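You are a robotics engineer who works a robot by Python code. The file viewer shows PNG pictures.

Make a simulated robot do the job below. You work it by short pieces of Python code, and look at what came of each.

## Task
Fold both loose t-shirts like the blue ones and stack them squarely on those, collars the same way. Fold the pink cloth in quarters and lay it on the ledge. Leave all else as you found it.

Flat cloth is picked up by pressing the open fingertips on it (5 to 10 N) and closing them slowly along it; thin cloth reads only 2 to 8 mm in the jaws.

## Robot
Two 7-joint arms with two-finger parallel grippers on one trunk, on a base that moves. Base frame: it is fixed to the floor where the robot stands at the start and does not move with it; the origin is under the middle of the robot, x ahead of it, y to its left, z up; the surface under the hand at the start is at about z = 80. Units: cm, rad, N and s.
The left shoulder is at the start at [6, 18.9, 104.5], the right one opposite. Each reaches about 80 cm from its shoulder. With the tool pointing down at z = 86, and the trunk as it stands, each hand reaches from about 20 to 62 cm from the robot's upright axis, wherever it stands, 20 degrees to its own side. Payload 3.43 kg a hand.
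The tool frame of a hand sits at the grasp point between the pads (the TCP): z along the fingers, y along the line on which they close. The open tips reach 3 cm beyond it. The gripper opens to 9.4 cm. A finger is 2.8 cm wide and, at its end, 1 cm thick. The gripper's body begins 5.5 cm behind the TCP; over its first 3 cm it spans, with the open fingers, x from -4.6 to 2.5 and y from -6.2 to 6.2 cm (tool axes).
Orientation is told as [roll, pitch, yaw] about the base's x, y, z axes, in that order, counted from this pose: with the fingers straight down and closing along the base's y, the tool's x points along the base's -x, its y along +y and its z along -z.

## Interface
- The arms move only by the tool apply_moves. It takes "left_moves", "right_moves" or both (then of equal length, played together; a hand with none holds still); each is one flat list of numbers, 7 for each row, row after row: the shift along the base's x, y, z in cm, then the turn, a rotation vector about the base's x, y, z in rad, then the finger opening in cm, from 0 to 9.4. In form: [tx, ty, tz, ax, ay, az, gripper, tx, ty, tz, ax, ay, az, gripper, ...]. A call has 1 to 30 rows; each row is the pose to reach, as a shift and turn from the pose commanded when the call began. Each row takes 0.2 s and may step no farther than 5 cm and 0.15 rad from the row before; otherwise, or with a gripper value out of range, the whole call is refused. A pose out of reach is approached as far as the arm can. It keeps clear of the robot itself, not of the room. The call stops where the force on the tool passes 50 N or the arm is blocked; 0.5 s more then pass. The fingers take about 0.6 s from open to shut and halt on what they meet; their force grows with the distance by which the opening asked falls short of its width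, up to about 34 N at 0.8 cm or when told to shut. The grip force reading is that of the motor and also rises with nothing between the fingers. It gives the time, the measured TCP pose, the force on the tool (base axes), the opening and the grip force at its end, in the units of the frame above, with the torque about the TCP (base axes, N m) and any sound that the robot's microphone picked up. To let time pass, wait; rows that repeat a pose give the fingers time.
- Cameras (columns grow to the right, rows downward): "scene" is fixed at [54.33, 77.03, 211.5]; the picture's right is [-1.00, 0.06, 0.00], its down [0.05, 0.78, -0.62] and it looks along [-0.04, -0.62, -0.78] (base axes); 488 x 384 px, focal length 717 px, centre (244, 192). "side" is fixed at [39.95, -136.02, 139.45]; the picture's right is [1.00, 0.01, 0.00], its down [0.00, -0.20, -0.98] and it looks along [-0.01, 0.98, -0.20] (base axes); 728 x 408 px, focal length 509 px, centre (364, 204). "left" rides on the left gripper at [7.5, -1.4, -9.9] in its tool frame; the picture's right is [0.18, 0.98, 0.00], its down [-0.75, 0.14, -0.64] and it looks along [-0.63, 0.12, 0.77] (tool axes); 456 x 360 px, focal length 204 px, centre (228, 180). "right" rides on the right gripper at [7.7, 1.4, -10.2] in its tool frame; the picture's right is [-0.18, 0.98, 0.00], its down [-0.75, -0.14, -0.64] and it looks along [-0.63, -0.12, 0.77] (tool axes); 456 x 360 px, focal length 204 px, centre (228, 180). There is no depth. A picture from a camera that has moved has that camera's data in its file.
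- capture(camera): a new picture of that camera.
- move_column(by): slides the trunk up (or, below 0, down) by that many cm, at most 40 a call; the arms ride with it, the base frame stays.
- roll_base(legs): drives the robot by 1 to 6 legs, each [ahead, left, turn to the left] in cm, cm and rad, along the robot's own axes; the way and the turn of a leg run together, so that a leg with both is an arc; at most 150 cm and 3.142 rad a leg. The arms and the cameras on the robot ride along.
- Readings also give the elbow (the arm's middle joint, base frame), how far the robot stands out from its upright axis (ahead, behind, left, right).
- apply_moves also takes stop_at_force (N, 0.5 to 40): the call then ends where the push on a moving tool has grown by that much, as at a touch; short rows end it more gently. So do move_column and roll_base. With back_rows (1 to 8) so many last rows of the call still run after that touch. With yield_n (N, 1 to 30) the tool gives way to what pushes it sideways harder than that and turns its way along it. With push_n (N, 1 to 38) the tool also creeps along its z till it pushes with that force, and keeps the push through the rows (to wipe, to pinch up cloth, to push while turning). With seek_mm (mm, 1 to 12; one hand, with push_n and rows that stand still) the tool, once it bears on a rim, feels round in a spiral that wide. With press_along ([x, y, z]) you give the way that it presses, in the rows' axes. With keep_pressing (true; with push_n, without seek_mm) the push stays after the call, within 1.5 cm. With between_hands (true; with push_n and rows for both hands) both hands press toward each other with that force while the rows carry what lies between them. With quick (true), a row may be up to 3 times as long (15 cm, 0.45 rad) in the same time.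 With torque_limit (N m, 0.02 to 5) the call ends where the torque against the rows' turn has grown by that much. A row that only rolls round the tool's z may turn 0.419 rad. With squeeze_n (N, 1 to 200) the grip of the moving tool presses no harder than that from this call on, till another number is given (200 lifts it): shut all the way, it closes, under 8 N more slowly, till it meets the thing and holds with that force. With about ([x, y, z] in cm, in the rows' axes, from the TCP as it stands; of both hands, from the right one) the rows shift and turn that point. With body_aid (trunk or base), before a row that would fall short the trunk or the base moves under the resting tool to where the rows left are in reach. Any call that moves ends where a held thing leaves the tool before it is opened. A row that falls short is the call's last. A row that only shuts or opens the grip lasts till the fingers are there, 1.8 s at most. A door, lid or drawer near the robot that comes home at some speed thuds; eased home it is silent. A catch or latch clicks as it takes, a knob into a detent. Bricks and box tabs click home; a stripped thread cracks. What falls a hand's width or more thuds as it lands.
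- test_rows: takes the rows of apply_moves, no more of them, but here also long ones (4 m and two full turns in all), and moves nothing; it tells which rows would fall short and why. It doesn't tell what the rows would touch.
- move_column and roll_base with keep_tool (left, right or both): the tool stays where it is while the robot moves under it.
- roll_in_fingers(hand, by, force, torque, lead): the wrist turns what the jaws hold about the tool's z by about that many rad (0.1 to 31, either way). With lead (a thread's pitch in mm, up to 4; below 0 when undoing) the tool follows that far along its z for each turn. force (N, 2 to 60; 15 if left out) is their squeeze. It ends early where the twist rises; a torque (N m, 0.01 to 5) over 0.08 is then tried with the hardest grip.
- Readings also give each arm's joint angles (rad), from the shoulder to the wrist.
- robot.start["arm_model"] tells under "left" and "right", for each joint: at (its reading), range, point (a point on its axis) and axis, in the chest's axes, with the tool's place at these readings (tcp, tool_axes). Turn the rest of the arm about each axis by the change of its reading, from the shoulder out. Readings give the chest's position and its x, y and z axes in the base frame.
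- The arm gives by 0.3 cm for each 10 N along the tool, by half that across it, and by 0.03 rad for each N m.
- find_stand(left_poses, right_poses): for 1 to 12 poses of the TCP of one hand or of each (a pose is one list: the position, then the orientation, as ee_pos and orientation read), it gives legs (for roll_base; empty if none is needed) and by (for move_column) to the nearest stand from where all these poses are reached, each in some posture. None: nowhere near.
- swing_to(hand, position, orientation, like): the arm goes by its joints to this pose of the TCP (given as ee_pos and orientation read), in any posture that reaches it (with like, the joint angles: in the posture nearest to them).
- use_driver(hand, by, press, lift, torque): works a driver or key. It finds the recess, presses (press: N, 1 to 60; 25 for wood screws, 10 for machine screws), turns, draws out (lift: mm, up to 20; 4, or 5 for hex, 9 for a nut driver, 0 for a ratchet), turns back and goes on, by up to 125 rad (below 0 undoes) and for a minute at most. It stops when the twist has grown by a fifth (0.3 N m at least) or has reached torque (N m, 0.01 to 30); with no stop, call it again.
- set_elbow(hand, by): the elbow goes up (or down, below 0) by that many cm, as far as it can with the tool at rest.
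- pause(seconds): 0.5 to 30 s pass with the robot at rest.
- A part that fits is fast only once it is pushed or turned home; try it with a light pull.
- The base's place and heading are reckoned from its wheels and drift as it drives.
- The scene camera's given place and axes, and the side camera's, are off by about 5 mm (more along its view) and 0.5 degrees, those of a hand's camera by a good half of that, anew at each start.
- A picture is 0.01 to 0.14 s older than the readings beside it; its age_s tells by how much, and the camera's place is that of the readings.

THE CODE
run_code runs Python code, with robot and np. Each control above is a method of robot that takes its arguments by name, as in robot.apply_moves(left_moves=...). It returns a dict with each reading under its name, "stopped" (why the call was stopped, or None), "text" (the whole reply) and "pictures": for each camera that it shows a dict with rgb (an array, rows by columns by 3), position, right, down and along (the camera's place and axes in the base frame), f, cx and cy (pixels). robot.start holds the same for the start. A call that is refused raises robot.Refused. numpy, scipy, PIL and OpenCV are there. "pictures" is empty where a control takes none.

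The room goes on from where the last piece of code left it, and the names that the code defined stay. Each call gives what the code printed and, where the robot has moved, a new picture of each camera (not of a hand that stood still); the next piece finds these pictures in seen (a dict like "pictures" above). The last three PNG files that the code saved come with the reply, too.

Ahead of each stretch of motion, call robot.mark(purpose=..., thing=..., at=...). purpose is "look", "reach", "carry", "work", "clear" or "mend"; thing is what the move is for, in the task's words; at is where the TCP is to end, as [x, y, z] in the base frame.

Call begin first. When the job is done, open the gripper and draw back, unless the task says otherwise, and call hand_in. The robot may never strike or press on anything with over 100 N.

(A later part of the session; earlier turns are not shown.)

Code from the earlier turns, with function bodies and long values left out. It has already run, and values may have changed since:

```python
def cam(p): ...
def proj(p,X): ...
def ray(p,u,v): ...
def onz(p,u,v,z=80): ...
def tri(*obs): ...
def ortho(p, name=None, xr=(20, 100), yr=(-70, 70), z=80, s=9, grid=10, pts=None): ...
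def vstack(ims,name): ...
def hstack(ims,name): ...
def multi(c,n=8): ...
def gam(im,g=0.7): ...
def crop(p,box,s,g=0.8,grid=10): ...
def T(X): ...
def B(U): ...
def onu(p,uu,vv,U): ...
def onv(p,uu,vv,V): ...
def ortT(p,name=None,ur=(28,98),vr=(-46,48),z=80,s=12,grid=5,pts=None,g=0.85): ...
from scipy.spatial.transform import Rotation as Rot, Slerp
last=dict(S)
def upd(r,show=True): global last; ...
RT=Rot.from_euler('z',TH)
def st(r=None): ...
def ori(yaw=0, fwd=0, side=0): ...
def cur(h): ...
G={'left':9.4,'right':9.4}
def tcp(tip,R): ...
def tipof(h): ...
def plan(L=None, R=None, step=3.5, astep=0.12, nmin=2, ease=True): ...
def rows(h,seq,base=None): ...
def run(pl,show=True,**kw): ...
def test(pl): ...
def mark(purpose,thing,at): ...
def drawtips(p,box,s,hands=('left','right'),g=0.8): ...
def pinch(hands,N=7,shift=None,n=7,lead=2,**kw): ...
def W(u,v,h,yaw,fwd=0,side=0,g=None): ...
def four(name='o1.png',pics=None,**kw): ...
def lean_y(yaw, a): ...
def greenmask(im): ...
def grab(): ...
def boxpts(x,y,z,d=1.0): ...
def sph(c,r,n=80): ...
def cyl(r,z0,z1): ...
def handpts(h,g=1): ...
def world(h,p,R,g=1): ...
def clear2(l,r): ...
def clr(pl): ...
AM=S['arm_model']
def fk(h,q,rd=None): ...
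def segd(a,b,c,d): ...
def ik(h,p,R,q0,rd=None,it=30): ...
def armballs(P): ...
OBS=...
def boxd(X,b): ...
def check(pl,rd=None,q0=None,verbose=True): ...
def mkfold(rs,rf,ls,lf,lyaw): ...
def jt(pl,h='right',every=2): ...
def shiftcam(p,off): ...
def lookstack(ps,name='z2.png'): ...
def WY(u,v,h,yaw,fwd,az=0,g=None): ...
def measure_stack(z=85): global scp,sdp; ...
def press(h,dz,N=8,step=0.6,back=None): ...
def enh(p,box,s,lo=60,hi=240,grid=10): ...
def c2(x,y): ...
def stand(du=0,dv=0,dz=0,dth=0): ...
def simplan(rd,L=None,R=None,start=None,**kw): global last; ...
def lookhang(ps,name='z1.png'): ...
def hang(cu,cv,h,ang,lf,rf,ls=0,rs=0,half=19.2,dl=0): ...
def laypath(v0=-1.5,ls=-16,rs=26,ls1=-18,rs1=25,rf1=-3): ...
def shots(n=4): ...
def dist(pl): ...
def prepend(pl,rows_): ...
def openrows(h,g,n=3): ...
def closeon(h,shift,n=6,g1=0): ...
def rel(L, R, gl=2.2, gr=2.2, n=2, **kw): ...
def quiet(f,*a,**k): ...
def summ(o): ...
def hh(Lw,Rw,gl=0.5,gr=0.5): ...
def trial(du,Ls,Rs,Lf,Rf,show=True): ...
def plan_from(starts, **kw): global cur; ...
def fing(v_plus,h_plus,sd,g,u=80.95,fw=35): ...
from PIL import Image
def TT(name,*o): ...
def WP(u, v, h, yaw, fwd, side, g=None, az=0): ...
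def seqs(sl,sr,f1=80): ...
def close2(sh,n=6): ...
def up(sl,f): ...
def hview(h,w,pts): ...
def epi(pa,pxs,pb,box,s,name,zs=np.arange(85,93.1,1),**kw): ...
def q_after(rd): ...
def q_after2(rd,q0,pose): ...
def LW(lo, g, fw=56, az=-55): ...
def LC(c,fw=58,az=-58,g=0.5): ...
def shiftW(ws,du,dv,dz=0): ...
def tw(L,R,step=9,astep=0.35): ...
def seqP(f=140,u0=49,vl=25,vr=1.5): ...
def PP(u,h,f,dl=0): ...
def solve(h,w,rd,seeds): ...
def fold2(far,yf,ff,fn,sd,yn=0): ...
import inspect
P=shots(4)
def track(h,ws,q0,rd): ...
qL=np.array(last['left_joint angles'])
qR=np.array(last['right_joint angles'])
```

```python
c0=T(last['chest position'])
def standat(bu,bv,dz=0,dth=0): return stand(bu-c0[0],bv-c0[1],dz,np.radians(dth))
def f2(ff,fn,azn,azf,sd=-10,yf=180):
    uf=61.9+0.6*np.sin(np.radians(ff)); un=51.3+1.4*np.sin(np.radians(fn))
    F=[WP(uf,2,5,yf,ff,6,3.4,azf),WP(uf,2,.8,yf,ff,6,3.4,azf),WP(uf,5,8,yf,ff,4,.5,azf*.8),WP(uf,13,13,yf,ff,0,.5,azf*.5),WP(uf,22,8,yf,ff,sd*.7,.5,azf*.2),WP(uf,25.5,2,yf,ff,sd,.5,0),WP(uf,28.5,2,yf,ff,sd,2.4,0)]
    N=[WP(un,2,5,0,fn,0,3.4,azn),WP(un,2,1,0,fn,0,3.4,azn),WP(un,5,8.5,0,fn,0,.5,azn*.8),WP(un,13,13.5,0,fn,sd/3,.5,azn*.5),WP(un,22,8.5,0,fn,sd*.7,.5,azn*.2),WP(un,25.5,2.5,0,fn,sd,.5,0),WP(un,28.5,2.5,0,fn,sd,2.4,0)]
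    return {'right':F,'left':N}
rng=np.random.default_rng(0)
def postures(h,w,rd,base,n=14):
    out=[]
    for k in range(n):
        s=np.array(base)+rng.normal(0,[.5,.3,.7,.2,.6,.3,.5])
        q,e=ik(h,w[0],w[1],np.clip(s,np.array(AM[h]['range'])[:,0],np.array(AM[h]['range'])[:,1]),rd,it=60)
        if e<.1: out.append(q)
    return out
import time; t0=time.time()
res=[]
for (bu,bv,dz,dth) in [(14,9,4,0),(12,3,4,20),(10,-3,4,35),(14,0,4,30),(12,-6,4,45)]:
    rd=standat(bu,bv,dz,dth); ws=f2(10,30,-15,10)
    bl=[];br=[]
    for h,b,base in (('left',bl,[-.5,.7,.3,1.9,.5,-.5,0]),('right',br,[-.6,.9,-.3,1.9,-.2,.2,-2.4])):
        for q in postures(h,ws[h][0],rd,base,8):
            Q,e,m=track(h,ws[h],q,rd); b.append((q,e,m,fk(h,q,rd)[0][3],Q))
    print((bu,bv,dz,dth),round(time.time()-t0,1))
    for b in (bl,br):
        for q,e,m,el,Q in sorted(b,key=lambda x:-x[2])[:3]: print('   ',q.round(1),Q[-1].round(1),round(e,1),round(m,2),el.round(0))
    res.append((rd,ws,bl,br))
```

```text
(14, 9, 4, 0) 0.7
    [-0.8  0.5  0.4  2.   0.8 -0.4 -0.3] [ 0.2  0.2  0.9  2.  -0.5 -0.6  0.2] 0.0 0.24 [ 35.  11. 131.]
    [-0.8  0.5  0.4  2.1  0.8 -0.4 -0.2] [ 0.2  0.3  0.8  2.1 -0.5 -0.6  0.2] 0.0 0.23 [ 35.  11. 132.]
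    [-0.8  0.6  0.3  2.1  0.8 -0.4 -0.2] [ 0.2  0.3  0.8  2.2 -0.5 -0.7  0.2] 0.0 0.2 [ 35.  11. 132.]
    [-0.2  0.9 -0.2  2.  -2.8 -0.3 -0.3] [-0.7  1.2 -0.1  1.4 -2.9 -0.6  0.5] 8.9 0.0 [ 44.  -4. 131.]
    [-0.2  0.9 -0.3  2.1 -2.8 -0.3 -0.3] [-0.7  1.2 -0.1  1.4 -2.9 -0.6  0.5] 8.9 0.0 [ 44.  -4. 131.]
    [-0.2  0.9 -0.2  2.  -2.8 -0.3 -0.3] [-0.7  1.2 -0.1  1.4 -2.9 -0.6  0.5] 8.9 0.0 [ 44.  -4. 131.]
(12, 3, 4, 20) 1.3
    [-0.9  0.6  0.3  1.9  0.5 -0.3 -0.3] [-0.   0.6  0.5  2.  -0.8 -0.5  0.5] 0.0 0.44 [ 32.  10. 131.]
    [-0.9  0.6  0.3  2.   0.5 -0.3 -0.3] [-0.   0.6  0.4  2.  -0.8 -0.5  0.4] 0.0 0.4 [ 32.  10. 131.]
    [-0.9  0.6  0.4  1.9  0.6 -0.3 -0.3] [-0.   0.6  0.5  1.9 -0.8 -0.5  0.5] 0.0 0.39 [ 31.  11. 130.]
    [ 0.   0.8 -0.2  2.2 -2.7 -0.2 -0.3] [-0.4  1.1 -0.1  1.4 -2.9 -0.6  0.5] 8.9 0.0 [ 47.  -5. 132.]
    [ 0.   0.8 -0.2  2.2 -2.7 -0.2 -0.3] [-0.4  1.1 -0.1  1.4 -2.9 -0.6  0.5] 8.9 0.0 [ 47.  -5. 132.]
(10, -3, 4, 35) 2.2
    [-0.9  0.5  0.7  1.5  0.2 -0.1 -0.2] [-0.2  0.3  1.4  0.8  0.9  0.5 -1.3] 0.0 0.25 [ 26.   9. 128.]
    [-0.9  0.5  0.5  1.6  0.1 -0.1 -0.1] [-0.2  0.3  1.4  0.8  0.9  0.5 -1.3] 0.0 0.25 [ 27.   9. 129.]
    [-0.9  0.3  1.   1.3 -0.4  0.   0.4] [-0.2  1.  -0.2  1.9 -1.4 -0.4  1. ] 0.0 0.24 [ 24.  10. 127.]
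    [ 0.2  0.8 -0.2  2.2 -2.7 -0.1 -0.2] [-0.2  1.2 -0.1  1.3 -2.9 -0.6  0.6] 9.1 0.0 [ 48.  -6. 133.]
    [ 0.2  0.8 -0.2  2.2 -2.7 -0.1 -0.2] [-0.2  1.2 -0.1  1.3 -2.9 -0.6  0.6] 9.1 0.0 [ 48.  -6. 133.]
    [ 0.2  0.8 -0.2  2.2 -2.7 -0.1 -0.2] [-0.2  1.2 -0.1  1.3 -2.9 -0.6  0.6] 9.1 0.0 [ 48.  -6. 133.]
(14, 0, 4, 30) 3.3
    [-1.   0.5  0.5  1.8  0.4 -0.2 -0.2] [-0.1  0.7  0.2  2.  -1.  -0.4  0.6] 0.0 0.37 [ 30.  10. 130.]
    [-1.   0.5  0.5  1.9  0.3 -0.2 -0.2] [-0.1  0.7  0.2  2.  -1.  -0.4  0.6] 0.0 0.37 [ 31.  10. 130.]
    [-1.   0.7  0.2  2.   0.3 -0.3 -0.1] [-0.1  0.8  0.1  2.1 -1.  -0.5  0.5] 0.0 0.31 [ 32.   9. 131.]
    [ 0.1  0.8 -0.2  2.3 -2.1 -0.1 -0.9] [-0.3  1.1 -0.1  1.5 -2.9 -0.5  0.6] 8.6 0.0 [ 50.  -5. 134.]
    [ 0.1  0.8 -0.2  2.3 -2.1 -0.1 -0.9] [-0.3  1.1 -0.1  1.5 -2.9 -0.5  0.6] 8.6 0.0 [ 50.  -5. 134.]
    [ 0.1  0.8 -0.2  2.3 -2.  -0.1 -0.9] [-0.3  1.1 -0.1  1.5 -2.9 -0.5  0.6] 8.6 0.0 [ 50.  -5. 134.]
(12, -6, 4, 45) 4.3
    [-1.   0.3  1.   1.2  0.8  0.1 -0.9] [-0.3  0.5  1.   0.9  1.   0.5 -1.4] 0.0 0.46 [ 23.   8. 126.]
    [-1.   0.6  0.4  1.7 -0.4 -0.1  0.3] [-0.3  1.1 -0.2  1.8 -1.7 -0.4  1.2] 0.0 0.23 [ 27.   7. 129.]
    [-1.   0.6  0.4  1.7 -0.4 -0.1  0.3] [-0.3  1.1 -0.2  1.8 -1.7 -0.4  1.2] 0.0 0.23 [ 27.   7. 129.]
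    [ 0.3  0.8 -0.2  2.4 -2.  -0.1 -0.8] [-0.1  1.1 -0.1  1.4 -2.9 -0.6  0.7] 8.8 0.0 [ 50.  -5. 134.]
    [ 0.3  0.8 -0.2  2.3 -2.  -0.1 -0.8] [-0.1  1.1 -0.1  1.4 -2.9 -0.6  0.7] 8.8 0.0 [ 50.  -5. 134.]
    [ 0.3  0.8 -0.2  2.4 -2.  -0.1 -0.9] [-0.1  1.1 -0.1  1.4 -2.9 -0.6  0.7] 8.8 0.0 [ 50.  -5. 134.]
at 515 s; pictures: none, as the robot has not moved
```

```python
print(AM['right']['range'])
def f3(x,yf):
    ff,fn,azn,azf,sdn,ff1=x
    uf=61.9+0.6*np.sin(np.radians(ff)); un=51.3+1.4*np.sin(np.radians(fn)); sd=-8
    F=[WP(uf,2,.8,yf,ff,4,3.4,azf),WP(uf,5,8,yf,ff,3,.5,azf*.8),WP(uf,13,13,yf,(ff+ff1)/2,0,.5,azf*.5),WP(uf,22,8,yf,ff1,sd*.5,.5,azf*.2),WP(uf,25.5,2,yf,ff1,sd*.5,.5,0),WP(uf,28.5,2,yf,ff1,0,2.4,0)]
    N=[WP(un,2,1,0,fn,sdn,3.4,azn),WP(un,5,8.5,0,fn,sdn,.5,azn*.8),WP(un,13,13.5,0,fn,sd/2,.5,azn*.5),WP(un,22,8.5,0,fn,sd*.7,.5,azn*.2),WP(un,25.5,2.5,0,fn,sd,.5,0),WP(un,28.5,2.5,0,fn,sd,2.4,0)]
    return {'right':F,'left':N}
def ev(b,x,yf,j3l,j3r,verbose=False):
    rd=standat(*b); ws=f3(x,yf)
    sl=np.array([-.8,.6,j3l,2,.4,-.4,-.2]); sr=np.array([-.2,.8,j3r,2,-.1,.3,-2.7 if yf==180 else 0.3])
    ql,e1=ik('left',ws['left'][0][0],ws['left'][0][1],sl,rd,it=50); qr,e2=ik('right',ws['right'][0][0],ws['right'][0][1],sr,rd,it=50)
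    if max(e1,e2)>.1: return -50,None
    pl=plan_from({h:ws[h][0] for h in ws},L=ws['left'][1:],R=ws['right'][1:],step=6,astep=.2,ease=False)
    pl={h:[ws[h][0]]+pl[h] for h in pl}
    o,q=check(pl,rd,q0={'left':ql,'right':qr},verbose=verbose)
    m=9
    for h,qq in (('left',ql),('right',qr)):
        rg=np.array(AM[h]['range'])
        for z in (qq,q[h]): m=min(m,(z-rg[:,0]).min(),(rg[:,1]-z).min())
    if verbose: print(ql.round(2),q['left'].round(2),qr.round(2),q['right'].round(2),round(m,2))
    return min(min(o['arm-arm']),min(o['hand-hand'])+1.5,min(o['chest']),4+m*12)-5*max(0,max(o['ikerr'])-.05),(ql,qr)
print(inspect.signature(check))
t0=time.time(); out=[]
for k in range(260):
    yf=180 if k%2 else 0
    th=rng.choice([0,0,25,35]); b=(rng.uniform(8,17),rng.uniform(-4,10),rng.uniform(-4,12),th)
    ff=rng.uniform(0,15) if yf==180 else rng.uniform(-10,0)
    x=(ff,rng.uniform(28,35),rng.uniform(-25,0),rng.uniform(-10,10),rng.uniform(-4,2),ff+rng.uniform(0,4)); j=(rng.uniform(0,1.2),rng.uniform(-.3,.8))
    s,qq=ev(b,x,yf,*j); out.append((s,b,x,yf,j))
    if time.time()-t0>100: break
out.sort(key=lambda a:-a[0]); print(len(out),time.time()-t0)
for s,b,x,yf,j in out[:10]: print(round(s,1),np.round(b,0),np.round(x,0),yf,np.round(j,1))
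print('no turn:')
for s,b,x,yf,j in [o for o in out if o[1][3]==0][:5]: print(round(s,1),np.round(b,0),np.round(x,0),yf,np.round(j,1))
```

```text
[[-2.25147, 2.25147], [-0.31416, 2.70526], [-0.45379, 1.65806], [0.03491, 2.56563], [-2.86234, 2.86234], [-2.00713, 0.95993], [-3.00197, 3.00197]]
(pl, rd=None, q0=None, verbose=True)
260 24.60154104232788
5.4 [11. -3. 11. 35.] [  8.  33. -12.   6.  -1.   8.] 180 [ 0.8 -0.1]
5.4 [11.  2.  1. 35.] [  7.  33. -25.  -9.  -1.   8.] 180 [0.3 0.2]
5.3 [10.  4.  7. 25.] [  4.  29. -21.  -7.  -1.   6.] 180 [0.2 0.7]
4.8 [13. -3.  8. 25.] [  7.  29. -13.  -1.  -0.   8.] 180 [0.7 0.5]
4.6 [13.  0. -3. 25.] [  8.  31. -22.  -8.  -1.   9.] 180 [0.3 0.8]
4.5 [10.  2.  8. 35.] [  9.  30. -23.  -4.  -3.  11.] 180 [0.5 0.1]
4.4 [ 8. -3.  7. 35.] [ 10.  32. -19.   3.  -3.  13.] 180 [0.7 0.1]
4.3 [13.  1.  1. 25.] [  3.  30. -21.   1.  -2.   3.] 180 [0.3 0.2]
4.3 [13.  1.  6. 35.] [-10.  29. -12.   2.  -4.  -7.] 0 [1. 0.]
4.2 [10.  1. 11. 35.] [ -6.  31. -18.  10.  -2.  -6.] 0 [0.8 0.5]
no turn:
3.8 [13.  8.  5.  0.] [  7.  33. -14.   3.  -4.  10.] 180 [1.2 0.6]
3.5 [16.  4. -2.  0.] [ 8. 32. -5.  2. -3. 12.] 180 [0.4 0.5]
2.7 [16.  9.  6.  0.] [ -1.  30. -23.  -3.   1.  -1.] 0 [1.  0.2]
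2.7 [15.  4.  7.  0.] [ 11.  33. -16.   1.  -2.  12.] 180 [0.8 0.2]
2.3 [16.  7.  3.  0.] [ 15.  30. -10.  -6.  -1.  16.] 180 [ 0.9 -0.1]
at 515 s; pictures: none, as the robot has not moved
```

```python
best=None; t0=time.time()
xb=np.array([11,0,6,30, 7,31,-12,0,-1,8, .6,.2]); sg=np.array([1.5,2,3,4, 2,1.5,3,3,1,2, .25,.25])
lo=np.array([7,-6,-2,15, 2,26,-15,-6,-2,2, 0,-.3]); hi=np.array([15,8,14,36, 14,32,0,8,1,16, 1.3,.9])
def E(z,v=False): return ev(tuple(z[:4]),tuple(z[4:10]),180,z[10],z[11],v)[0]
sb=E(xb)
for k in range(350):
    z=np.clip(xb+rng.normal(0,1,12)*sg*(1 if k<200 else .5),lo,hi); s=E(z)
    if s>sb: sb,xb=s,z
print(sb,xb.round(1),time.time()-t0); E(xb,True)
rd=standat(*xb[:4])
for nm,w,seed in [('pack180',W(56.5,13,2.2,180,0,50,4),[-.2,.5,.6,2,-1.3,-.9,-1.5]),('pack180b',W(56.5,13,2.2,180,0,50,4),[-.2,.5,.6,2,1.3,.9,1.5]),('pack0',W(56.5,13,2.2,0,0,50,4),[-.2,.5,.6,2,-1.3,-.9,1.5]),('pack0c',W(56.5,13,2.2,0,0,50,4),[-.2,.5,.6,2,1.3,-.9,-1.5]),('pack180c',W(56.5,13,2.2,180,0,50,4),[-.2,.5,.6,2,1.3,-.9,-2.9])]:
    q,e=ik('right',w[0],w[1],seed,rd,it=100); print(nm,q.round(2),round(e,2))
for dz in (25,32,38):
    rd2=standat(xb[0],xb[1],dz,xb[3])
    for w in (WP(86,-20,52,90,50,0,0),WP(77,-20,41.3,90,60,0,0)):
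        q,e=ik('right',w[0],w[1],[-.6,.6,.6,1.5,0,-.9,-1.57],rd2,it=100); print(dz,q.round(2),round(e,2))
```

```text
5.8420623738595 [ 13.7   0.3   5.2  23.6   5.1  32.  -13.6  -6.   -0.5   6.7   1.2  -0.2] 25.29506206512451
{'arm-arm': (6.1, 0), 'hand-hand': (4.4, 5), 'ikerr': (0.0, 0), 'lowest': (0.3, 0), 'chest': (6.5, 0), 'ledge': (8.8, 0), 'rail': (7.9, 2), 'fence': (19.6, 2), 'brR': (5.5, 2), 'brL': (20.7, 5), 'stack': (14.2, 0)} of 8
[-0.89  0.48  0.84  1.63  0.33 -0.37 -0.1 ] [-0.02  0.48  0.73  1.79 -0.83 -0.47  0.41] [-0.02  0.93 -0.09  2.08  0.11  0.12 -2.71] [-0.51  1.36 -0.3   1.21 -0.13  0.81 -2.13] 0.15
pack180 [ 0.1   0.73  0.6   1.77 -1.29 -0.86 -1.52] 0.0
pack180b [0.1  0.71 0.63 1.75 1.85 0.86 1.63] 0.0
pack0 [ 0.1   0.74  0.58  1.79 -1.28 -0.86  1.61] 0.0
pack0c [ 0.1   0.56  0.91  1.56  1.78  0.84 -1.41] 0.01
pack180c [ 0.1   0.7   0.65  1.74 -1.3  -0.86 -1.51] 0.0
25 [ 0.55  0.57 -0.23  1.81 -2.45 -0.16  0.8 ] 0.01
25 [ 0.59  0.18  0.59  1.96 -0.26 -0.64 -1.45] 0.0
32 [ 0.55  0.54  0.05  1.76 -0.9  -0.13 -0.76] 0.01
32 [ 0.59  0.35  0.7   1.86 -0.21 -0.82 -1.52] 0.02
38 [ 0.55  0.5   0.38  1.59 -0.46 -0.22 -1.2 ] 0.03
38 [ 0.59  0.52  0.77  1.74 -0.19 -0.95 -1.55] 0.01
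at 515 s; pictures: none, as the robot has not moved
```

```python
def f3(x,yf):
    ff,fn,azn,azf,sdn,ff1=x
    uf=61.9+0.6*np.sin(np.radians(ff)); un=51.3+1.4*np.sin(np.radians(fn)); sd=-8
    F=[WP(uf,2,.8,yf,ff,0,3.4,azf),WP(uf,5,8,yf,ff,0,.5,azf*.8),WP(uf,13,13,yf,(ff+ff1)/2,-2,.5,azf*.5),WP(uf,22,8,yf,ff1,sd*.5,.5,azf*.2),WP(uf,25.5,2,yf,ff1,sd*.5,.5,0),WP(uf,28.5,2,yf,ff1,0,2.4,0)]
    N=[WP(un,2,1,0,fn,sdn,3.4,azn),WP(un,5,8.5,0,fn,sdn,.5,azn*.8),WP(un,13,13.5,0,fn,sd/2,.5,azn*.5),WP(un,22,8.5,0,fn,sd*.7,.5,azn*.2),WP(un,25.5,2.5,0,fn,sd,.5,0),WP(un,28.5,2.5,0,fn,sd,2.4,0)]
    return {'right':F,'left':N}
for z in ([13.7,0.3,5,24,5,32,-12,-3,0,7,1.0,-.1],[13.7,0.3,0,24,5,32,-12,-3,0,7,1.0,-.1],[14,1,0,27,5,30,-10,0,0,9,.8,-.1],[14,1,0,27,5,30,-10,0,0,9,.6,.3],[14,1,0,27,5,30,0,0,0,9,.6,.3],[14,-1,0,27,5,30,-6,0,0,10,.8,.1]):
    print(z, round(E(np.array(z,float),True),1))
```

```text
{'arm-arm': (5.1, 0), 'hand-hand': (4.3, 5), 'ikerr': (0.0, 1), 'lowest': (0.4, 0), 'chest': (6.1, 0), 'ledge': (9.2, 0), 'rail': (7.9, 2), 'fence': (19.4, 1), 'brR': (5.6, 1), 'brL': (20.7, 5), 'stack': (15.0, 0)} of 8
[-0.92  0.53  0.74  1.7   0.4  -0.39 -0.13] [-0.03  0.49  0.7   1.81 -0.82 -0.47  0.41] [-0.04  0.89 -0.03  2.02 -0.23  0.19 -2.4 ] [-0.5   1.32 -0.25  1.21 -0.14  0.79 -2.12] 0.17
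[13.7, 0.3, 5, 24, 5, 32, -12, -3, 0, 7, 1.0, -0.1] 5.1
{'arm-arm': (5.9, 0), 'hand-hand': (4.3, 5), 'ikerr': (0.0, 6), 'lowest': (0.4, 0), 'chest': (6.1, 0), 'ledge': (9.6, 1), 'rail': (9.6, 3), 'fence': (19.4, 1), 'brR': (7.3, 3), 'brL': (20.9, 5), 'stack': (15.0, 0)} of 8
[-0.92  0.42  0.63  1.83  0.5  -0.32 -0.24] [-0.03 -0.21  1.53  1.24  1.28  0.35 -1.61] [-0.04  0.77 -0.07  2.07 -0.15  0.3  -2.48] [-0.5   1.22 -0.26  1.24 -0.13  0.87 -2.13] 0.09
[13.7, 0.3, 0, 24, 5, 32, -12, -3, 0, 7, 1.0, -0.1] 5.1
{'arm-arm': (4.5, 0), 'hand-hand': (3.5, 5), 'ikerr': (0.0, 3), 'lowest': (0.4, 0), 'chest': (4.9, 0), 'ledge': (9.5, 1), 'rail': (9.4, 3), 'fence': (19.3, 0), 'brR': (7.1, 2), 'brL': (21.0, 5), 'stack': (15.1, 0)} of 8
[-0.98  0.54  0.45  1.88  0.64 -0.27 -0.34] [-0.11 -0.15  1.46  1.24  1.17  0.34 -1.48] [ 0.03  0.74 -0.06  2.13 -0.15  0.25 -2.56] [-0.46  1.14 -0.24  1.4  -0.19  0.76 -2.07] 0.17
[14, 1, 0, 27, 5, 30, -10, 0, 0, 9, 0.8, -0.1] 4.5
{'arm-arm': (5.3, 0), 'hand-hand': (3.5, 5), 'ikerr': (0.0, 3), 'lowest': (0.4, 0), 'chest': (4.9, 0), 'ledge': (9.6, 1), 'rail': (9.5, 3), 'fence': (19.3, 0), 'brR': (7.2, 3), 'brL': (21.1, 5), 'stack': (15.1, 0)} of 8
[-0.98  0.57  0.38  1.92  0.62 -0.28 -0.31] [-0.11 -0.15  1.47  1.23  1.15  0.34 -1.46] [ 0.03  0.61  0.19  1.99 -0.14  0.27 -2.57] [-0.46  1.04 -0.04  1.29 -0.18  0.76 -2.07] 0.16
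[14, 1, 0, 27, 5, 30, -10, 0, 0, 9, 0.6, 0.3] 4.9
{'arm-arm': (3.6, 0), 'hand-hand': (3.6, 6), 'ikerr': (0.0, 3), 'lowest': (0.4, 0), 'chest': (3.8, 0), 'ledge': (9.6, 1), 'rail': (9.5, 3), 'fence': (19.3, 0), 'brR': (7.2, 3), 'brL': (21.1, 5), 'stack': (15.1, 0)} of 8
[-1.03  0.65  0.26  1.96  0.99 -0.32 -0.47] [-0.11 -0.11  1.41  1.28  1.23  0.33 -1.54] [ 0.03  0.61  0.19  1.99 -0.14  0.27 -2.57] [-0.46  1.04 -0.04  1.29 -0.18  0.76 -2.07] 0.2
[14, 1, 0, 27, 5, 30, 0, 0, 0, 9, 0.6, 0.3] 3.6
{'arm-arm': (5.4, 0), 'hand-hand': (3.4, 6), 'ikerr': (0.0, 2), 'lowest': (0.4, 0), 'chest': (5.3, 0), 'ledge': (9.5, 1), 'rail': (9.7, 3), 'fence': (19.3, 0), 'brR': (7.4, 2), 'brL': (21.2, 5), 'stack': (15.1, 0)} of 8
[-0.95  0.52  0.45  1.9   0.67 -0.29 -0.33] [-0.06 -0.11  1.44  1.21  1.13  0.37 -1.49] [-0.02  0.69  0.07  2.03 -0.15  0.29 -2.51] [-0.49  1.14 -0.15  1.25 -0.2   0.81 -2.04] 0.15
[14, -1, 0, 27, 5, 30, -6, 0, 0, 10, 0.8, 0.1] 4.9
at 515 s; pictures: none, as the robot has not moved
```

```python
L=[WP(51.6,26.3,1.7,-90,55,0,0.0),WP(51.5,26.3,2.4,-90,55,0,2.2),WP(48.0,26.3,2.9,-90,54,0,2.4),WP(45.5,25,5,-70,46,0,3.0),WP(44,21,7,-25,32,0,3.4,-12)]
R=[WP(51.6,2.6,1.7,90,55,0,0.0),WP(51.5,2.6,2.4,90,55,0,2.2),WP(48.0,2.6,2.9,90,54,0,2.4),WP(46,1.5,5,105,46,0,3.0),WP(46,-2,7,140,28,0,3.4,0)]
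# explicit first rows: pull, open; then the flowing withdrawal
def lerpW(a,b,t): return (a[0]+(b[0]-a[0])*t,Slerp([0,1],Rot.concatenate([a[1],b[1]]))(t),a[2]+(b[2]-a[2])*t)
pl2=plan_from({'left':L[1],'right':R[1]},L=L[2:],R=R[2:],step=2.5,astep=0.13)
pl={h:[w[0],lerpW(w[0],w[1],.5),w[1],w[1]]+pl2[h] for h,w in (('left',L),('right',R))}
o,q=check(pl); print(q); t=test(pl)
```

```text
{'arm-arm': (12.4, 5), 'hand-hand': (13.2, 9), 'ikerr': (0.0, 4), 'lowest': (0.8, 0), 'chest': (8.2, 6), 'ledge': (27.6, 14), 'rail': (28.9, 0), 'fence': (37.8, 2), 'brR': (27.1, 0), 'brL': (28.8, 0), 'stack': (22.8, 2)} of 15
{'left': array([-0.37,  0.2 ,  0.52,  2.14,  0.3 , -0.29, -0.59]), 'right': array([-0.08,  0.28,  0.37,  2.18,  0.21, -0.19, -2.58])}
15 rows: every row is in reach
at 515 s; pictures: scene, side
```

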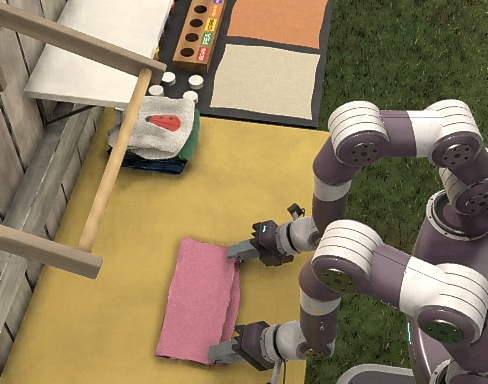

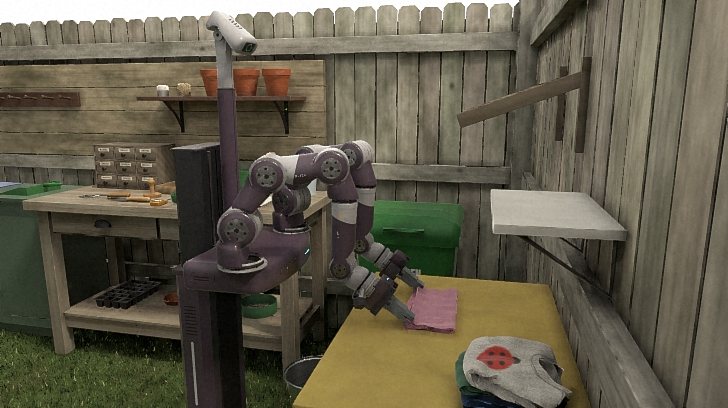

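```python
L[-1]=WP(44,21,7,-25,35,0,3.4,-10); R[-1]=WP(46,-2,7,135,35,0,3.4,0)
pl2=plan_from({'left':L[1],'right':R[1]},L=L[2:],R=R[2:],step=2.5,astep=0.13)
pl={h:[w[0],lerpW(w[0],w[1],.5),w[1],w[1]]+pl2[h] for h,w in (('left',L),('right',R))}
o,q=check(pl); t=test(pl)
if 'every row is in reach' in t['text']:
    mark('clear','pink cloth',R[-1][0]); r=run(pl)
    print(np.round(last['left_joint angles'],2),np.round(last['right_joint angles'],2))
    P=shots(4); four(pics=P,ur=(42,70),vr=(-6,34),z=80.5,s=14)
```

```text
{'arm-arm': (12.4, 5), 'hand-hand': (13.2, 9), 'ikerr': (0.0, 14), 'lowest': (0.8, 0), 'chest': (8.2, 6), 'ledge': (30.0, 14), 'rail': (28.9, 0), 'fence': (37.8, 2), 'brR': (27.1, 0), 'brL': (28.8, 0), 'stack': (22.8, 2)} of 15
15 rows: every row is in reach
t 518.7 stopped: None
  l T [42.34 21.25 89.58] dir [ 0.56 -0.1  -0.82] y [0.5  0.83 0.24] F [-0.37 -0.18 -0.9 ] gap 3.31 0.1 elb [ 21.63  27.1  131.89]
  r T [44.28 -2.09 89.53] dir [ 0.57 -0.   -0.82] y [-0.58 -0.71 -0.4 ] F [0.48 0.61 0.1 ] gap 3.28 0.0 elb [ 23.42  -2.89 132.19]
[-0.4   0.19  0.55  2.16  0.33 -0.38 -0.57] [-0.09  0.24  0.46  2.22  0.14 -0.4  -2.41]
at 519 s; pictures: scene, right, left, side, o1.png
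```

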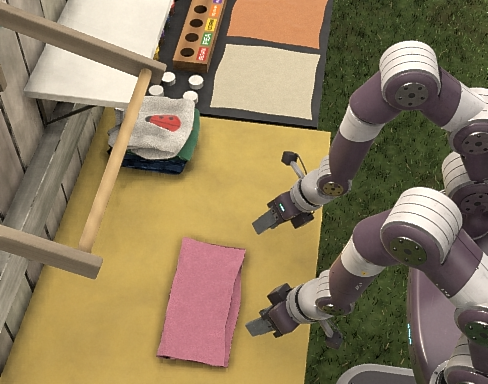

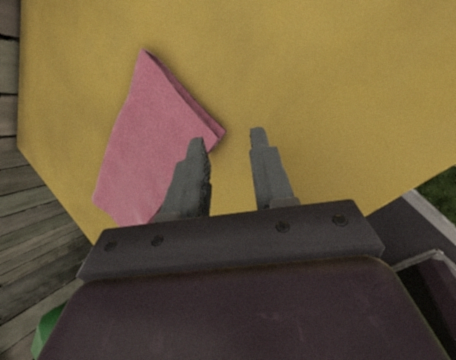

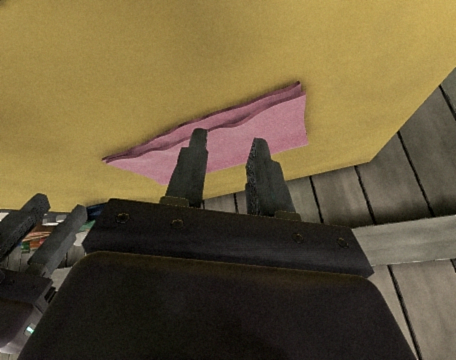

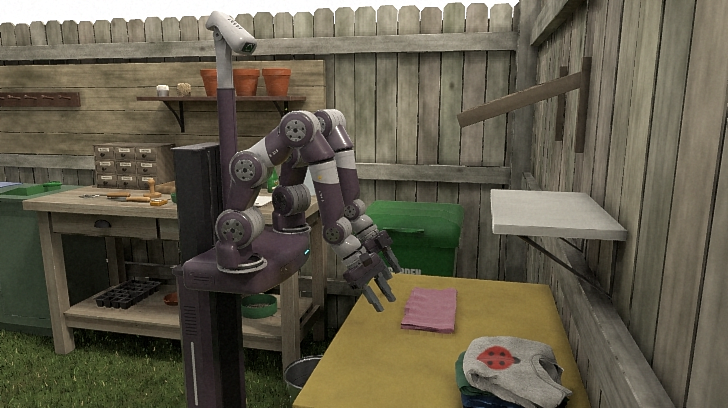

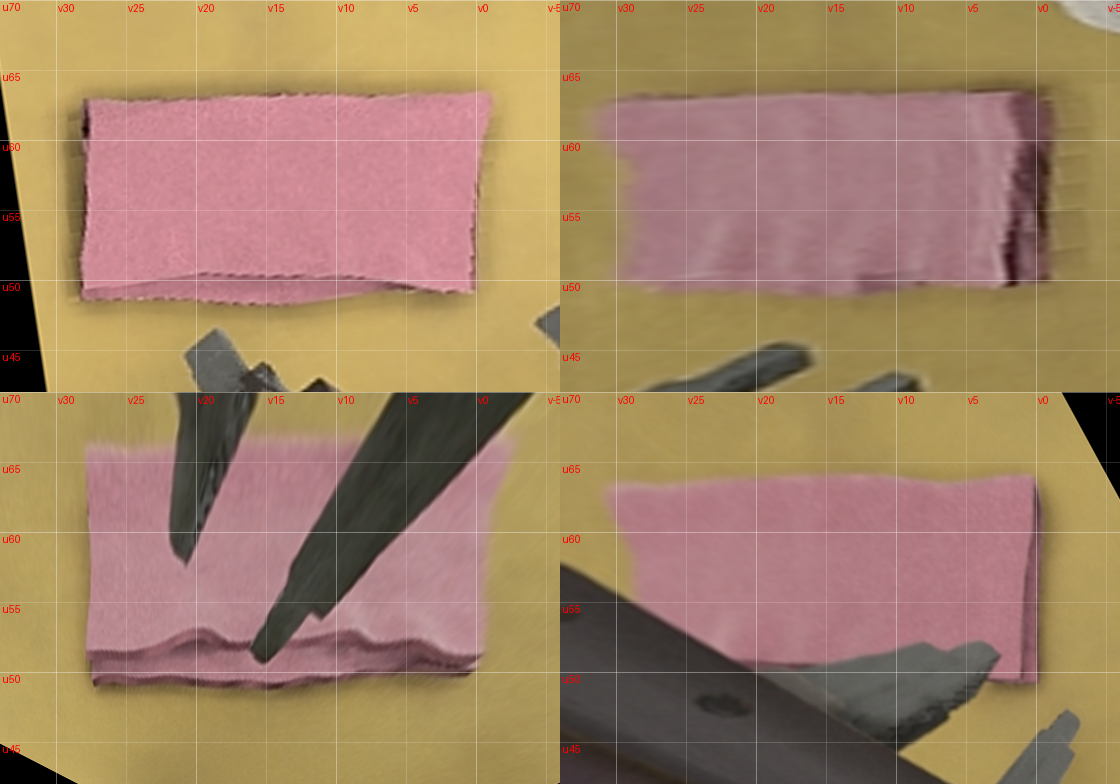

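```python
Pref=P
print([k for k in last.keys()]); print(last.get('text')[-700:])
th=np.radians(25); s_,c_=np.sin(th)/th,(1-np.cos(th))/th
d=np.array([13.5-0.67,-0.5-14.5]); al=np.linalg.solve([[s_,-c_],[c_,s_]],d); print(al)
mark('reach','pink cloth',[61,3.5,94])
upd(robot.move_column(by=5))
r=upd(robot.roll_base(legs=[[float(al[0]),float(al[1]),float(th)]])); print(r['text'][-900:])
print(T(last['chest position']),np.round(T(np.array(last['chest axes'])[0]),3))
P=shots(4); four(pics=P,ur=(42,70),vr=(-6,34),z=80.5,s=14)
```

```text
['stopped', 'text', 'clock', 'left_ee_pos', 'left_orientation', 'left_force', 'left_torque', 'left_finger_gap', 'left_grip_force', 'left_joint angles', 'left_elbow', 'right_ee_pos', 'right_orientation', 'right_force', 'right_torque', 'right_finger_gap', 'right_grip_force', 'right_joint angles', 'right_elbow', 'trunk travel left (down, up)', 'robot x, y, heading', 'stands out', 'chest position', 'chest axes', 'pictures', 'arm_model', "left joints allow a turn about the tool's z of", "right joints allow a turn about the tool's z of", 'left_mean force', 'right_mean force', 'the right forearm leant on something, up to 34 N', 'stops so far', 'stopped in row 11 (left hand)', 'stopped in row 1 (left hand)', 'stopped in row 3 (left hand)', 'stopped in row 7 (right hand)', 'stopped in row 7 (left hand)', 'stopped in row 9 (right hand)', 'stopped in row 3 (right hand)']
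2.0, 131.89]
right_ee_pos: [42.87, -11.27, 89.53]
right_orientation: [-0.456, 0.415, 2.047]
right_force: [0.6, 0.5, 0.1]
right_torque: [-0.07, 0.07, -0.06]
right_finger_gap: 3.28
right_grip_force: 0.0
right_joint angles: [-0.087, 0.243, 0.464, 2.222, 0.14, -0.396, -2.41]
right_elbow: [22.3, -7.71, 132.19]
left joints allow a turn about the tool's z of: [2.443, -4.189]
right joints allow a turn about the tool's z of: [5.76, -0.524]
trunk travel left (down, up): [-64.1, 34.9]
robot x, y, heading: [3.51, 14.24, -0.207]
stands out: [47.0, 26.0, 28.0, 26.0]
chest position: [3.76, 13.95, 106.9]
chest axes: [[0.979, -0.2041, -0.0012], [0.2041, 0.979, 0.0002], [0.0011, -0.0004, 1.0]]
stops so far: 6
[  9.35 -17.56]
t 519.9 stopped: None
  l T [42.32 21.27 94.56] dir [ 0.56 -0.1  -0.82] y [0.5  0.83 0.24] F [-0.21 -0.45 -0.8 ] gap 3.31 0.2 elb [ 21.74  27.   136.99]
  r T [44.33 -2.09 94.59] dir [ 0.57 -0.   -0.82] y [-0.58 -0.71 -0.4 ] F [0.09 0.53 0.2 ] gap 3.28 0.0 elb [ 23.43  -2.9  137.19]
t 522.2 stopped: None
  l T [48.39 22.92 94.59] dir [ 0.55  0.15 -0.82] y [0.1  0.97 0.24] F [-0.17 -0.14 -0.7 ] gap 3.31 0.0 elb [ 27.36  19.43 136.98]
  r T [60.16  2.67 94.63] dir [ 0.52  0.24 -0.82] y [-0.23 -0.89 -0.4 ] F [-0.32  0.55  0.1 ] gap 3.28 0.0 elb [ 41.57  -6.98 137.21]
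clock: 522.2
left_ee_pos: [52.1, 12.33, 94.59]
left_orientation: [0.286, -0.546, -0.466]
left_force: [-0.2, -0.1, -0.7]
left_torque: [-0.01, -0.07, -0.02]
left_finger_gap: 3.31
left_grip_force: 0.0
left_joint angles: [-0.398, 0.208, 0.518, 2.183, 0.332, -0.386, -0.567]
left_elbow: [30.81, 13.3, 136.98]
right_ee_pos: [59.39, -9.93, 94.63]
right_orientation: [-0.457, 0.415, 2.485]
right_force: [-0.2, 0.6, 0.1]
right_torque: [-0.07, -0.02, -0.07]
right_finger_gap: 3.28
right_grip_force: 0.0
right_joint angles: [-0.087, 0.243, 0.456, 2.229, 0.141, -0.396, -2.409]
right_elbow: [39.2, -15.49, 137.21]
trunk travel left (down, up): [-69.1, 29.9]
robot x, y, heading: [13.3, -4.12, 0.234]
stands out: [47.0, 24.0, 28.0, 26.0]
chest position: [13.26, -3.8, 111.85]
chest axes: [[0.9726, 0.2326, -0.0009], [-0.2326, 0.9726, 0.0001], [0.0009, 0.0001, 1.0]]
stops so far: 6
[ 13.76  -0.95 111.85] [ 0.9   0.43 -0.  ]
at 522 s; pictures: scene, right, left, side, o1.png
```

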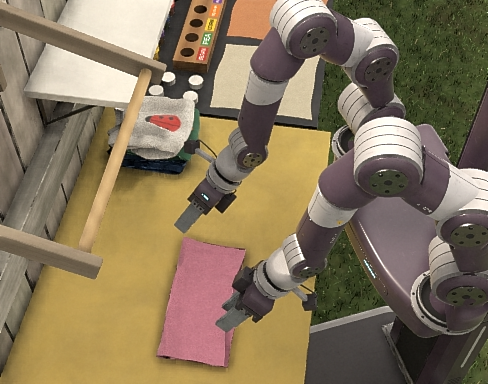

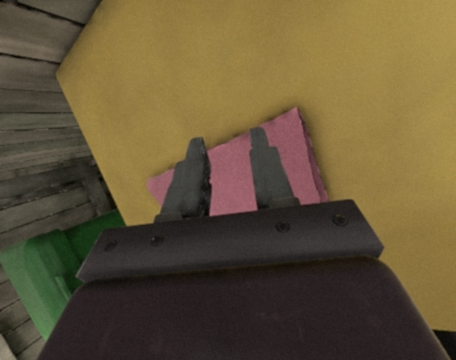

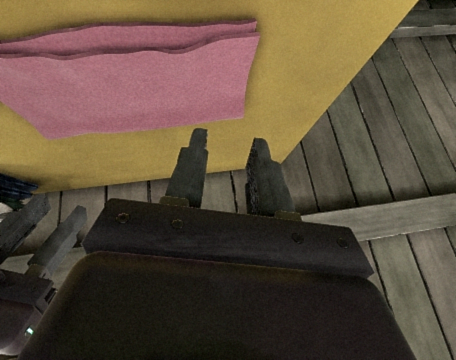

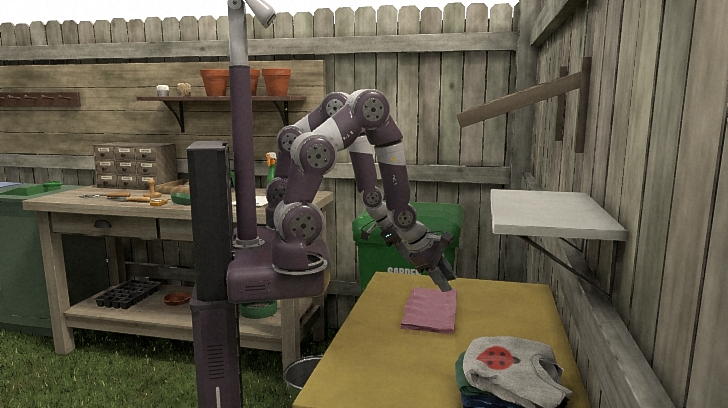

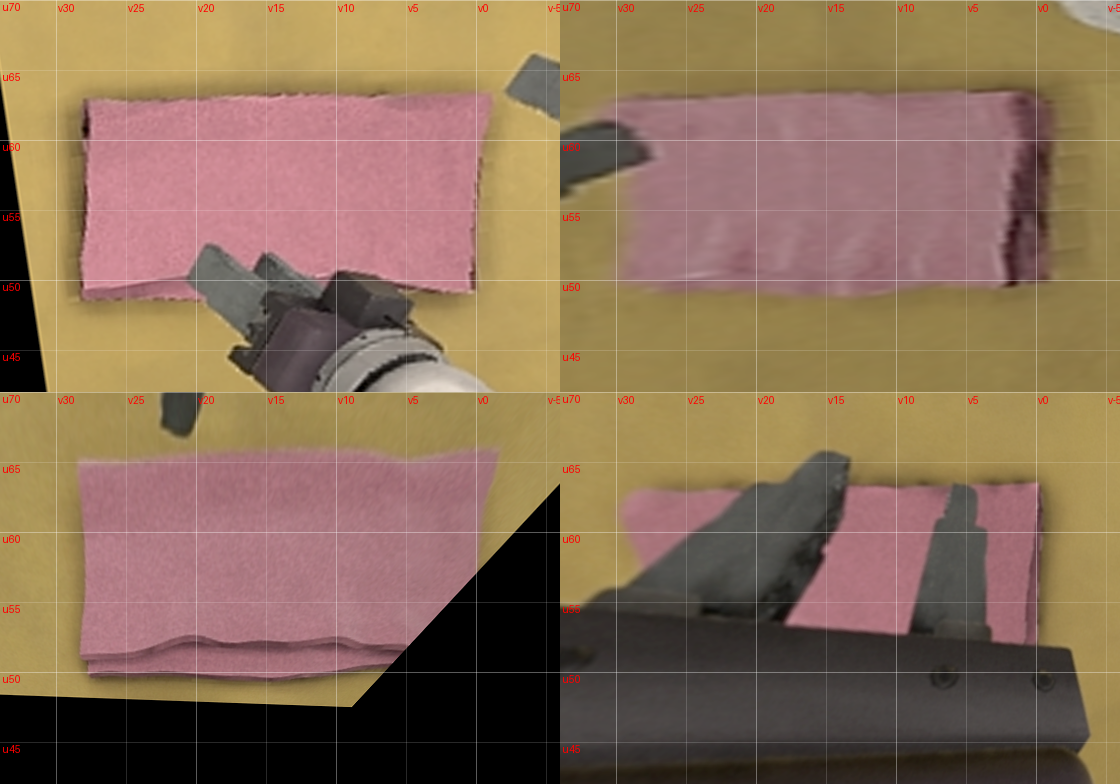

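```python
print(last.get('the right forearm leant on something, up to 34 N'))
def WQ(u,v,h,yaw,fwd,side,g=None,az=0):
    # pitch about the closing axis first, then tilt the closing axis by side, then azimuth
    R=Rot.from_euler('z',np.radians(az))*Rot.from_euler('x',np.radians(side))*Rot.from_euler('y',-np.radians(fwd))*Rot.from_euler('z',np.radians(yaw))
    return (tcp([u,v,80.1+h],R),R,g)
def pathset(fn=31,azn=-15,sn=(7,13),ff=5,azf=-8,sf=(3,3),ff1=8):
    uf=61.9; un=52.0
    N=[WQ(un,2.1,5,0,fn,sn[0],3.4,azn),WQ(un,2.1,1.2,0,fn,sn[0],3.4,azn),WQ(un,3.4,1.2,0,fn,sn[1],.7,azn),WQ(un,5.5,7.5,0,fn,sn[0],.7,azn*.8),WQ(un,13,12.5,0,fn,0,.7,azn*.5),WQ(un,21,8.5,0,fn,-6,.7,azn*.2),WQ(un,25.5,2.5,0,fn,-10,.7,0),WQ(un,28.5,2.5,0,fn,-8,2.4,0)]
    F=[WQ(uf,1.9,5,180,ff,sf[0],3.4,azf),WQ(uf,1.9,.6,180,ff,sf[0],3.4,azf),WQ(uf,3.2,.6,180,ff,sf[1],.7,azf),WQ(uf,5.3,7,180,ff,sf[0],.7,azf),WQ(uf,13,12,180,(ff+ff1)/2,-1,.7,azf*.5),WQ(uf,21,8,180,ff1,-3,.7,azf*.2),WQ(uf,25.5,2,180,ff1,-5,.7,0),WQ(uf,28.5,2,180,ff1,0,2.4,0)]
    return {'left':N,'right':F}
def ev2(ws,j3l=.8,j3r=-.1,v=True):
    ql,e1=ik('left',ws['left'][0][0],ws['left'][0][1],[-.9,.5,j3l,1.8,.4,-.4,-.2],it=80); qr,e2=ik('right',ws['right'][0][0],ws['right'][0][1],[0,.8,j3r,2,0,.2,-2.5],it=80)
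    pl=plan_from({h:ws[h][0] for h in ws},L=ws['left'][1:],R=ws['right'][1:],step=2.5,astep=.06,ease=False)
    o,q=check(pl,q0={'left':ql,'right':qr}); print('   ',ql.round(2),q['left'].round(2),qr.round(2),q['right'].round(2),round(e1,2),round(e2,2))
    return ql,qr,pl
for kw in [dict(),dict(azn=-20),dict(azn=-20,sf=(5,8),azf=-15),dict(azn=-20,sn=(6,10),sf=(5,8),azf=-15),dict(azn=-15,sn=(6,10),sf=(5,9),azf=-15,ff=3)]:
    print(kw); ev2(pathset(**kw))
```

```text
{}
{'arm-arm': (3.4, 2), 'hand-hand': (4.0, 17), 'ikerr': (0.0, 3), 'lowest': (0.2, 2), 'chest': (4.9, 2), 'ledge': (8.8, 0), 'rail': (7.9, 6), 'fence': (19.8, 0), 'brR': (5.6, 6), 'brL': (21.7, 14), 'stack': (14.4, 1)} of 19
    [-0.95  0.48  0.58  1.83  0.71 -0.35 -0.53] [-0.03  0.51  0.66  1.81 -0.85 -0.44  0.5 ] [-0.02  0.78 -0.06  2.09 -0.03  0.24 -2.5 ] [-0.51  1.33 -0.25  1.18 -0.16  0.8  -2.08] 0.0 0.0
{'azn': -20}
{'arm-arm': (4.4, 2), 'hand-hand': (4.0, 13), 'ikerr': (0.0, 10), 'lowest': (0.2, 2), 'chest': (5.4, 2), 'ledge': (8.8, 0), 'rail': (7.9, 6), 'fence': (19.8, 0), 'brR': (5.6, 6), 'brL': (21.7, 14), 'stack': (14.4, 1)} of 19
    [-0.92  0.45  0.64  1.82  0.53 -0.33 -0.46] [-0.03  0.53  0.62  1.83 -0.83 -0.44  0.48] [-0.02  0.78 -0.06  2.09 -0.03  0.24 -2.5 ] [-0.51  1.33 -0.25  1.18 -0.16  0.8  -2.08] 0.01 0.0
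{'azn': -20, 'sf': (5, 8), 'azf': -15}
{'arm-arm': (4.9, 2), 'hand-hand': (4.0, 17), 'ikerr': (0.0, 2), 'lowest': (0.2, 2), 'chest': (5.4, 2), 'ledge': (8.9, 0), 'rail': (8.0, 6), 'fence': (20.0, 10), 'brR': (5.7, 6), 'brL': (21.6, 14), 'stack': (13.5, 1)} of 19
    [-0.92  0.45  0.64  1.82  0.53 -0.33 -0.46] [-0.03  0.53  0.62  1.83 -0.83 -0.44  0.48] [-0.02  0.77 -0.06  2.11  0.03  0.2  -2.45] [-0.51  1.35 -0.28  1.2  -0.16  0.8  -2.08] 0.01 0.01
{'azn': -20, 'sn': (6, 10), 'sf': (5, 8), 'azf': -15}
{'arm-arm': (5.6, 1), 'hand-hand': (4.0, 16), 'ikerr': (0.0, 8), 'lowest': (0.3, 1), 'chest': (5.9, 2), 'ledge': (8.9, 0), 'rail': (8.0, 5), 'fence': (20.0, 9), 'brR': (5.7, 5), 'brL': (21.6, 13), 'stack': (13.5, 1)} of 18
    [-0.9   0.44  0.65  1.81  0.48 -0.32 -0.41] [-0.03  0.54  0.61  1.84 -0.83 -0.44  0.48] [-0.02  0.77 -0.06  2.11  0.03  0.2  -2.45] [-0.51  1.36 -0.31  1.21 -0.16  0.8  -2.08] 0.01 0.01
{'azn': -15, 'sn': (6, 10), 'sf': (5, 9), 'azf': -15, 'ff': 3}
{'arm-arm': (4.8, 1), 'hand-hand': (4.0, 16), 'ikerr': (0.0, 9), 'lowest': (0.3, 1), 'chest': (5.4, 2), 'ledge': (8.2, 0), 'rail': (7.8, 5), 'fence': (19.7, 8), 'brR': (5.5, 5), 'brL': (21.6, 13), 'stack': (13.3, 1)} of 18
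    [-0.94  0.47  0.6   1.83  0.66 -0.34 -0.49] [-0.03  0.52  0.66  1.81 -0.84 -0.44  0.5 ] [-0.    0.78 -0.07  2.08  0.13  0.25 -2.56] [-0.51  1.29 -0.17  1.15 -0.16  0.8  -2.08] 0.0 0.01
at 522 s; pictures: none, as the robot has not moved
```

```python
ws=pathset(azn=-18,sn=(6,11),sf=(5,7),azf=-10,ff=5)
wr=WQ(61.7,1.9,5.5,180,5,5,3.4,-10); wl=WQ(51.6,2.4,4.5,0,31,6,3.4,-18)
qr,e=ik('right',wr[0],wr[1],[0,.8,-.1,2,0,.2,-2.5],it=80); print(qr.round(2),e)
q0=np.array(last['right_joint angles']); path=[]
for t in np.linspace(0,1,12):
    Pp,_,Rr=fk('right',q0+(qr-q0)*t); path.append((Pp[7],Rr,3.4))
print(np.array([p[0] for p in path]).round(1)[::2]); o,_=check({'right':path})
if min(o['lowest'])>3 and min(o['ledge'])>4 and min(o['hand-hand'])>4:
    mark('reach','pink cloth',wr[0])
    r=upd(robot.swing_to(hand='right',position=[float(x) for x in B(wr[0])],orientation=[float(x) for x in (RT*wr[1]).as_euler('xyz')],like=[float(x) for x in qr]))
    print(np.round(last['right_joint angles'],2))
    pl=plan(L=[WQ(50.8,10,8,0,33,3,3.4,-8),wl],step=3.5,astep=.12); o,q=check(pl); print(q); t=test(pl)
    if 'every row is in reach' in t['text'] and min(o['hand-hand'])>3 and min(o['arm-arm'])>3.5:
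        mark('reach','pink cloth',wl[0]); run(pl); print(np.round(last['left_joint angles'],2))
P=shots(4); four(pics=P,ur=(45,67),vr=(-6,14),z=80.4,s=22)
```

```text
[-0.01  0.76 -0.06  2.12  0.09  0.21 -2.59] 0.005260959694345236
[[60.1  2.6 94.7]
 [60.5  2.6 93.5]
 [60.9  2.6 92.3]
 [61.2  2.5 91.2]
 [61.3  2.2 90.1]
 [61.4  1.9 89.1]]
{'arm-arm': (15.3, 0), 'hand-hand': (13.6, 0), 'ikerr': (0.0, 7), 'lowest': (5.2, 11), 'chest': (14.2, 0), 'ledge': (8.7, 11), 'rail': (9.0, 11), 'fence': (20.2, 11), 'brR': (6.7, 11), 'brL': (37.8, 11), 'stack': (14.3, 11)} of 12
t 523.6 stopped: None
  l T [48.41 22.91 94.58] dir [ 0.55  0.15 -0.82] y [0.1  0.96 0.24] F [-0.15 -0.24 -0.6 ] gap 3.31 0.0 elb [ 27.24  19.42 137.  ]
  r T [61.39  1.69 88.61] dir [ 0.1   0.07 -0.99] y [-0.18 -0.98 -0.09] F [-0.38  0.84  0.  ] gap 3.28 0.1 elb [ 47.97  -5.32 133.29]
[-0.01  0.6   0.25  1.95  0.09  0.22 -2.59]
{'arm-arm': (7.1, 7), 'hand-hand': (4.7, 7), 'ikerr': (0.0, 6), 'lowest': (3.6, 7), 'chest': (5.9, 7), 'ledge': (28.6, 7), 'rail': (24.8, 7), 'fence': (37.0, 7), 'brR': (22.6, 7), 'brL': (30.3, 0), 'stack': (21.8, 7)} of 8
{'left': array([-0.92,  0.49,  0.6 ,  1.85,  0.49, -0.37, -0.38]), 'right': [-0.01, 0.597, 0.248, 1.95, 0.086, 0.225, -2.587]}
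8 rows: every row is in reach
t 526.3 stopped: None
  l T [50.12  2.6  87.19] dir [ 0.52 -0.07 -0.85] y [0.31 0.95 0.1 ] F [ 0.01 -0.51 -0.3 ] gap 3.31 0.1 elb [ 31.49   8.14 130.6 ]
  r T [61.41  1.66 88.59] dir [ 0.1   0.07 -0.99] y [-0.18 -0.98 -0.09] F [-0.26  0.76  0.3 ] gap 3.28 0.0 elb [ 47.97  -5.32 133.29]
[-0.92  0.49  0.6   1.86  0.49 -0.37 -0.38]
at 526 s; pictures: scene, right, left, side, o1.png
```

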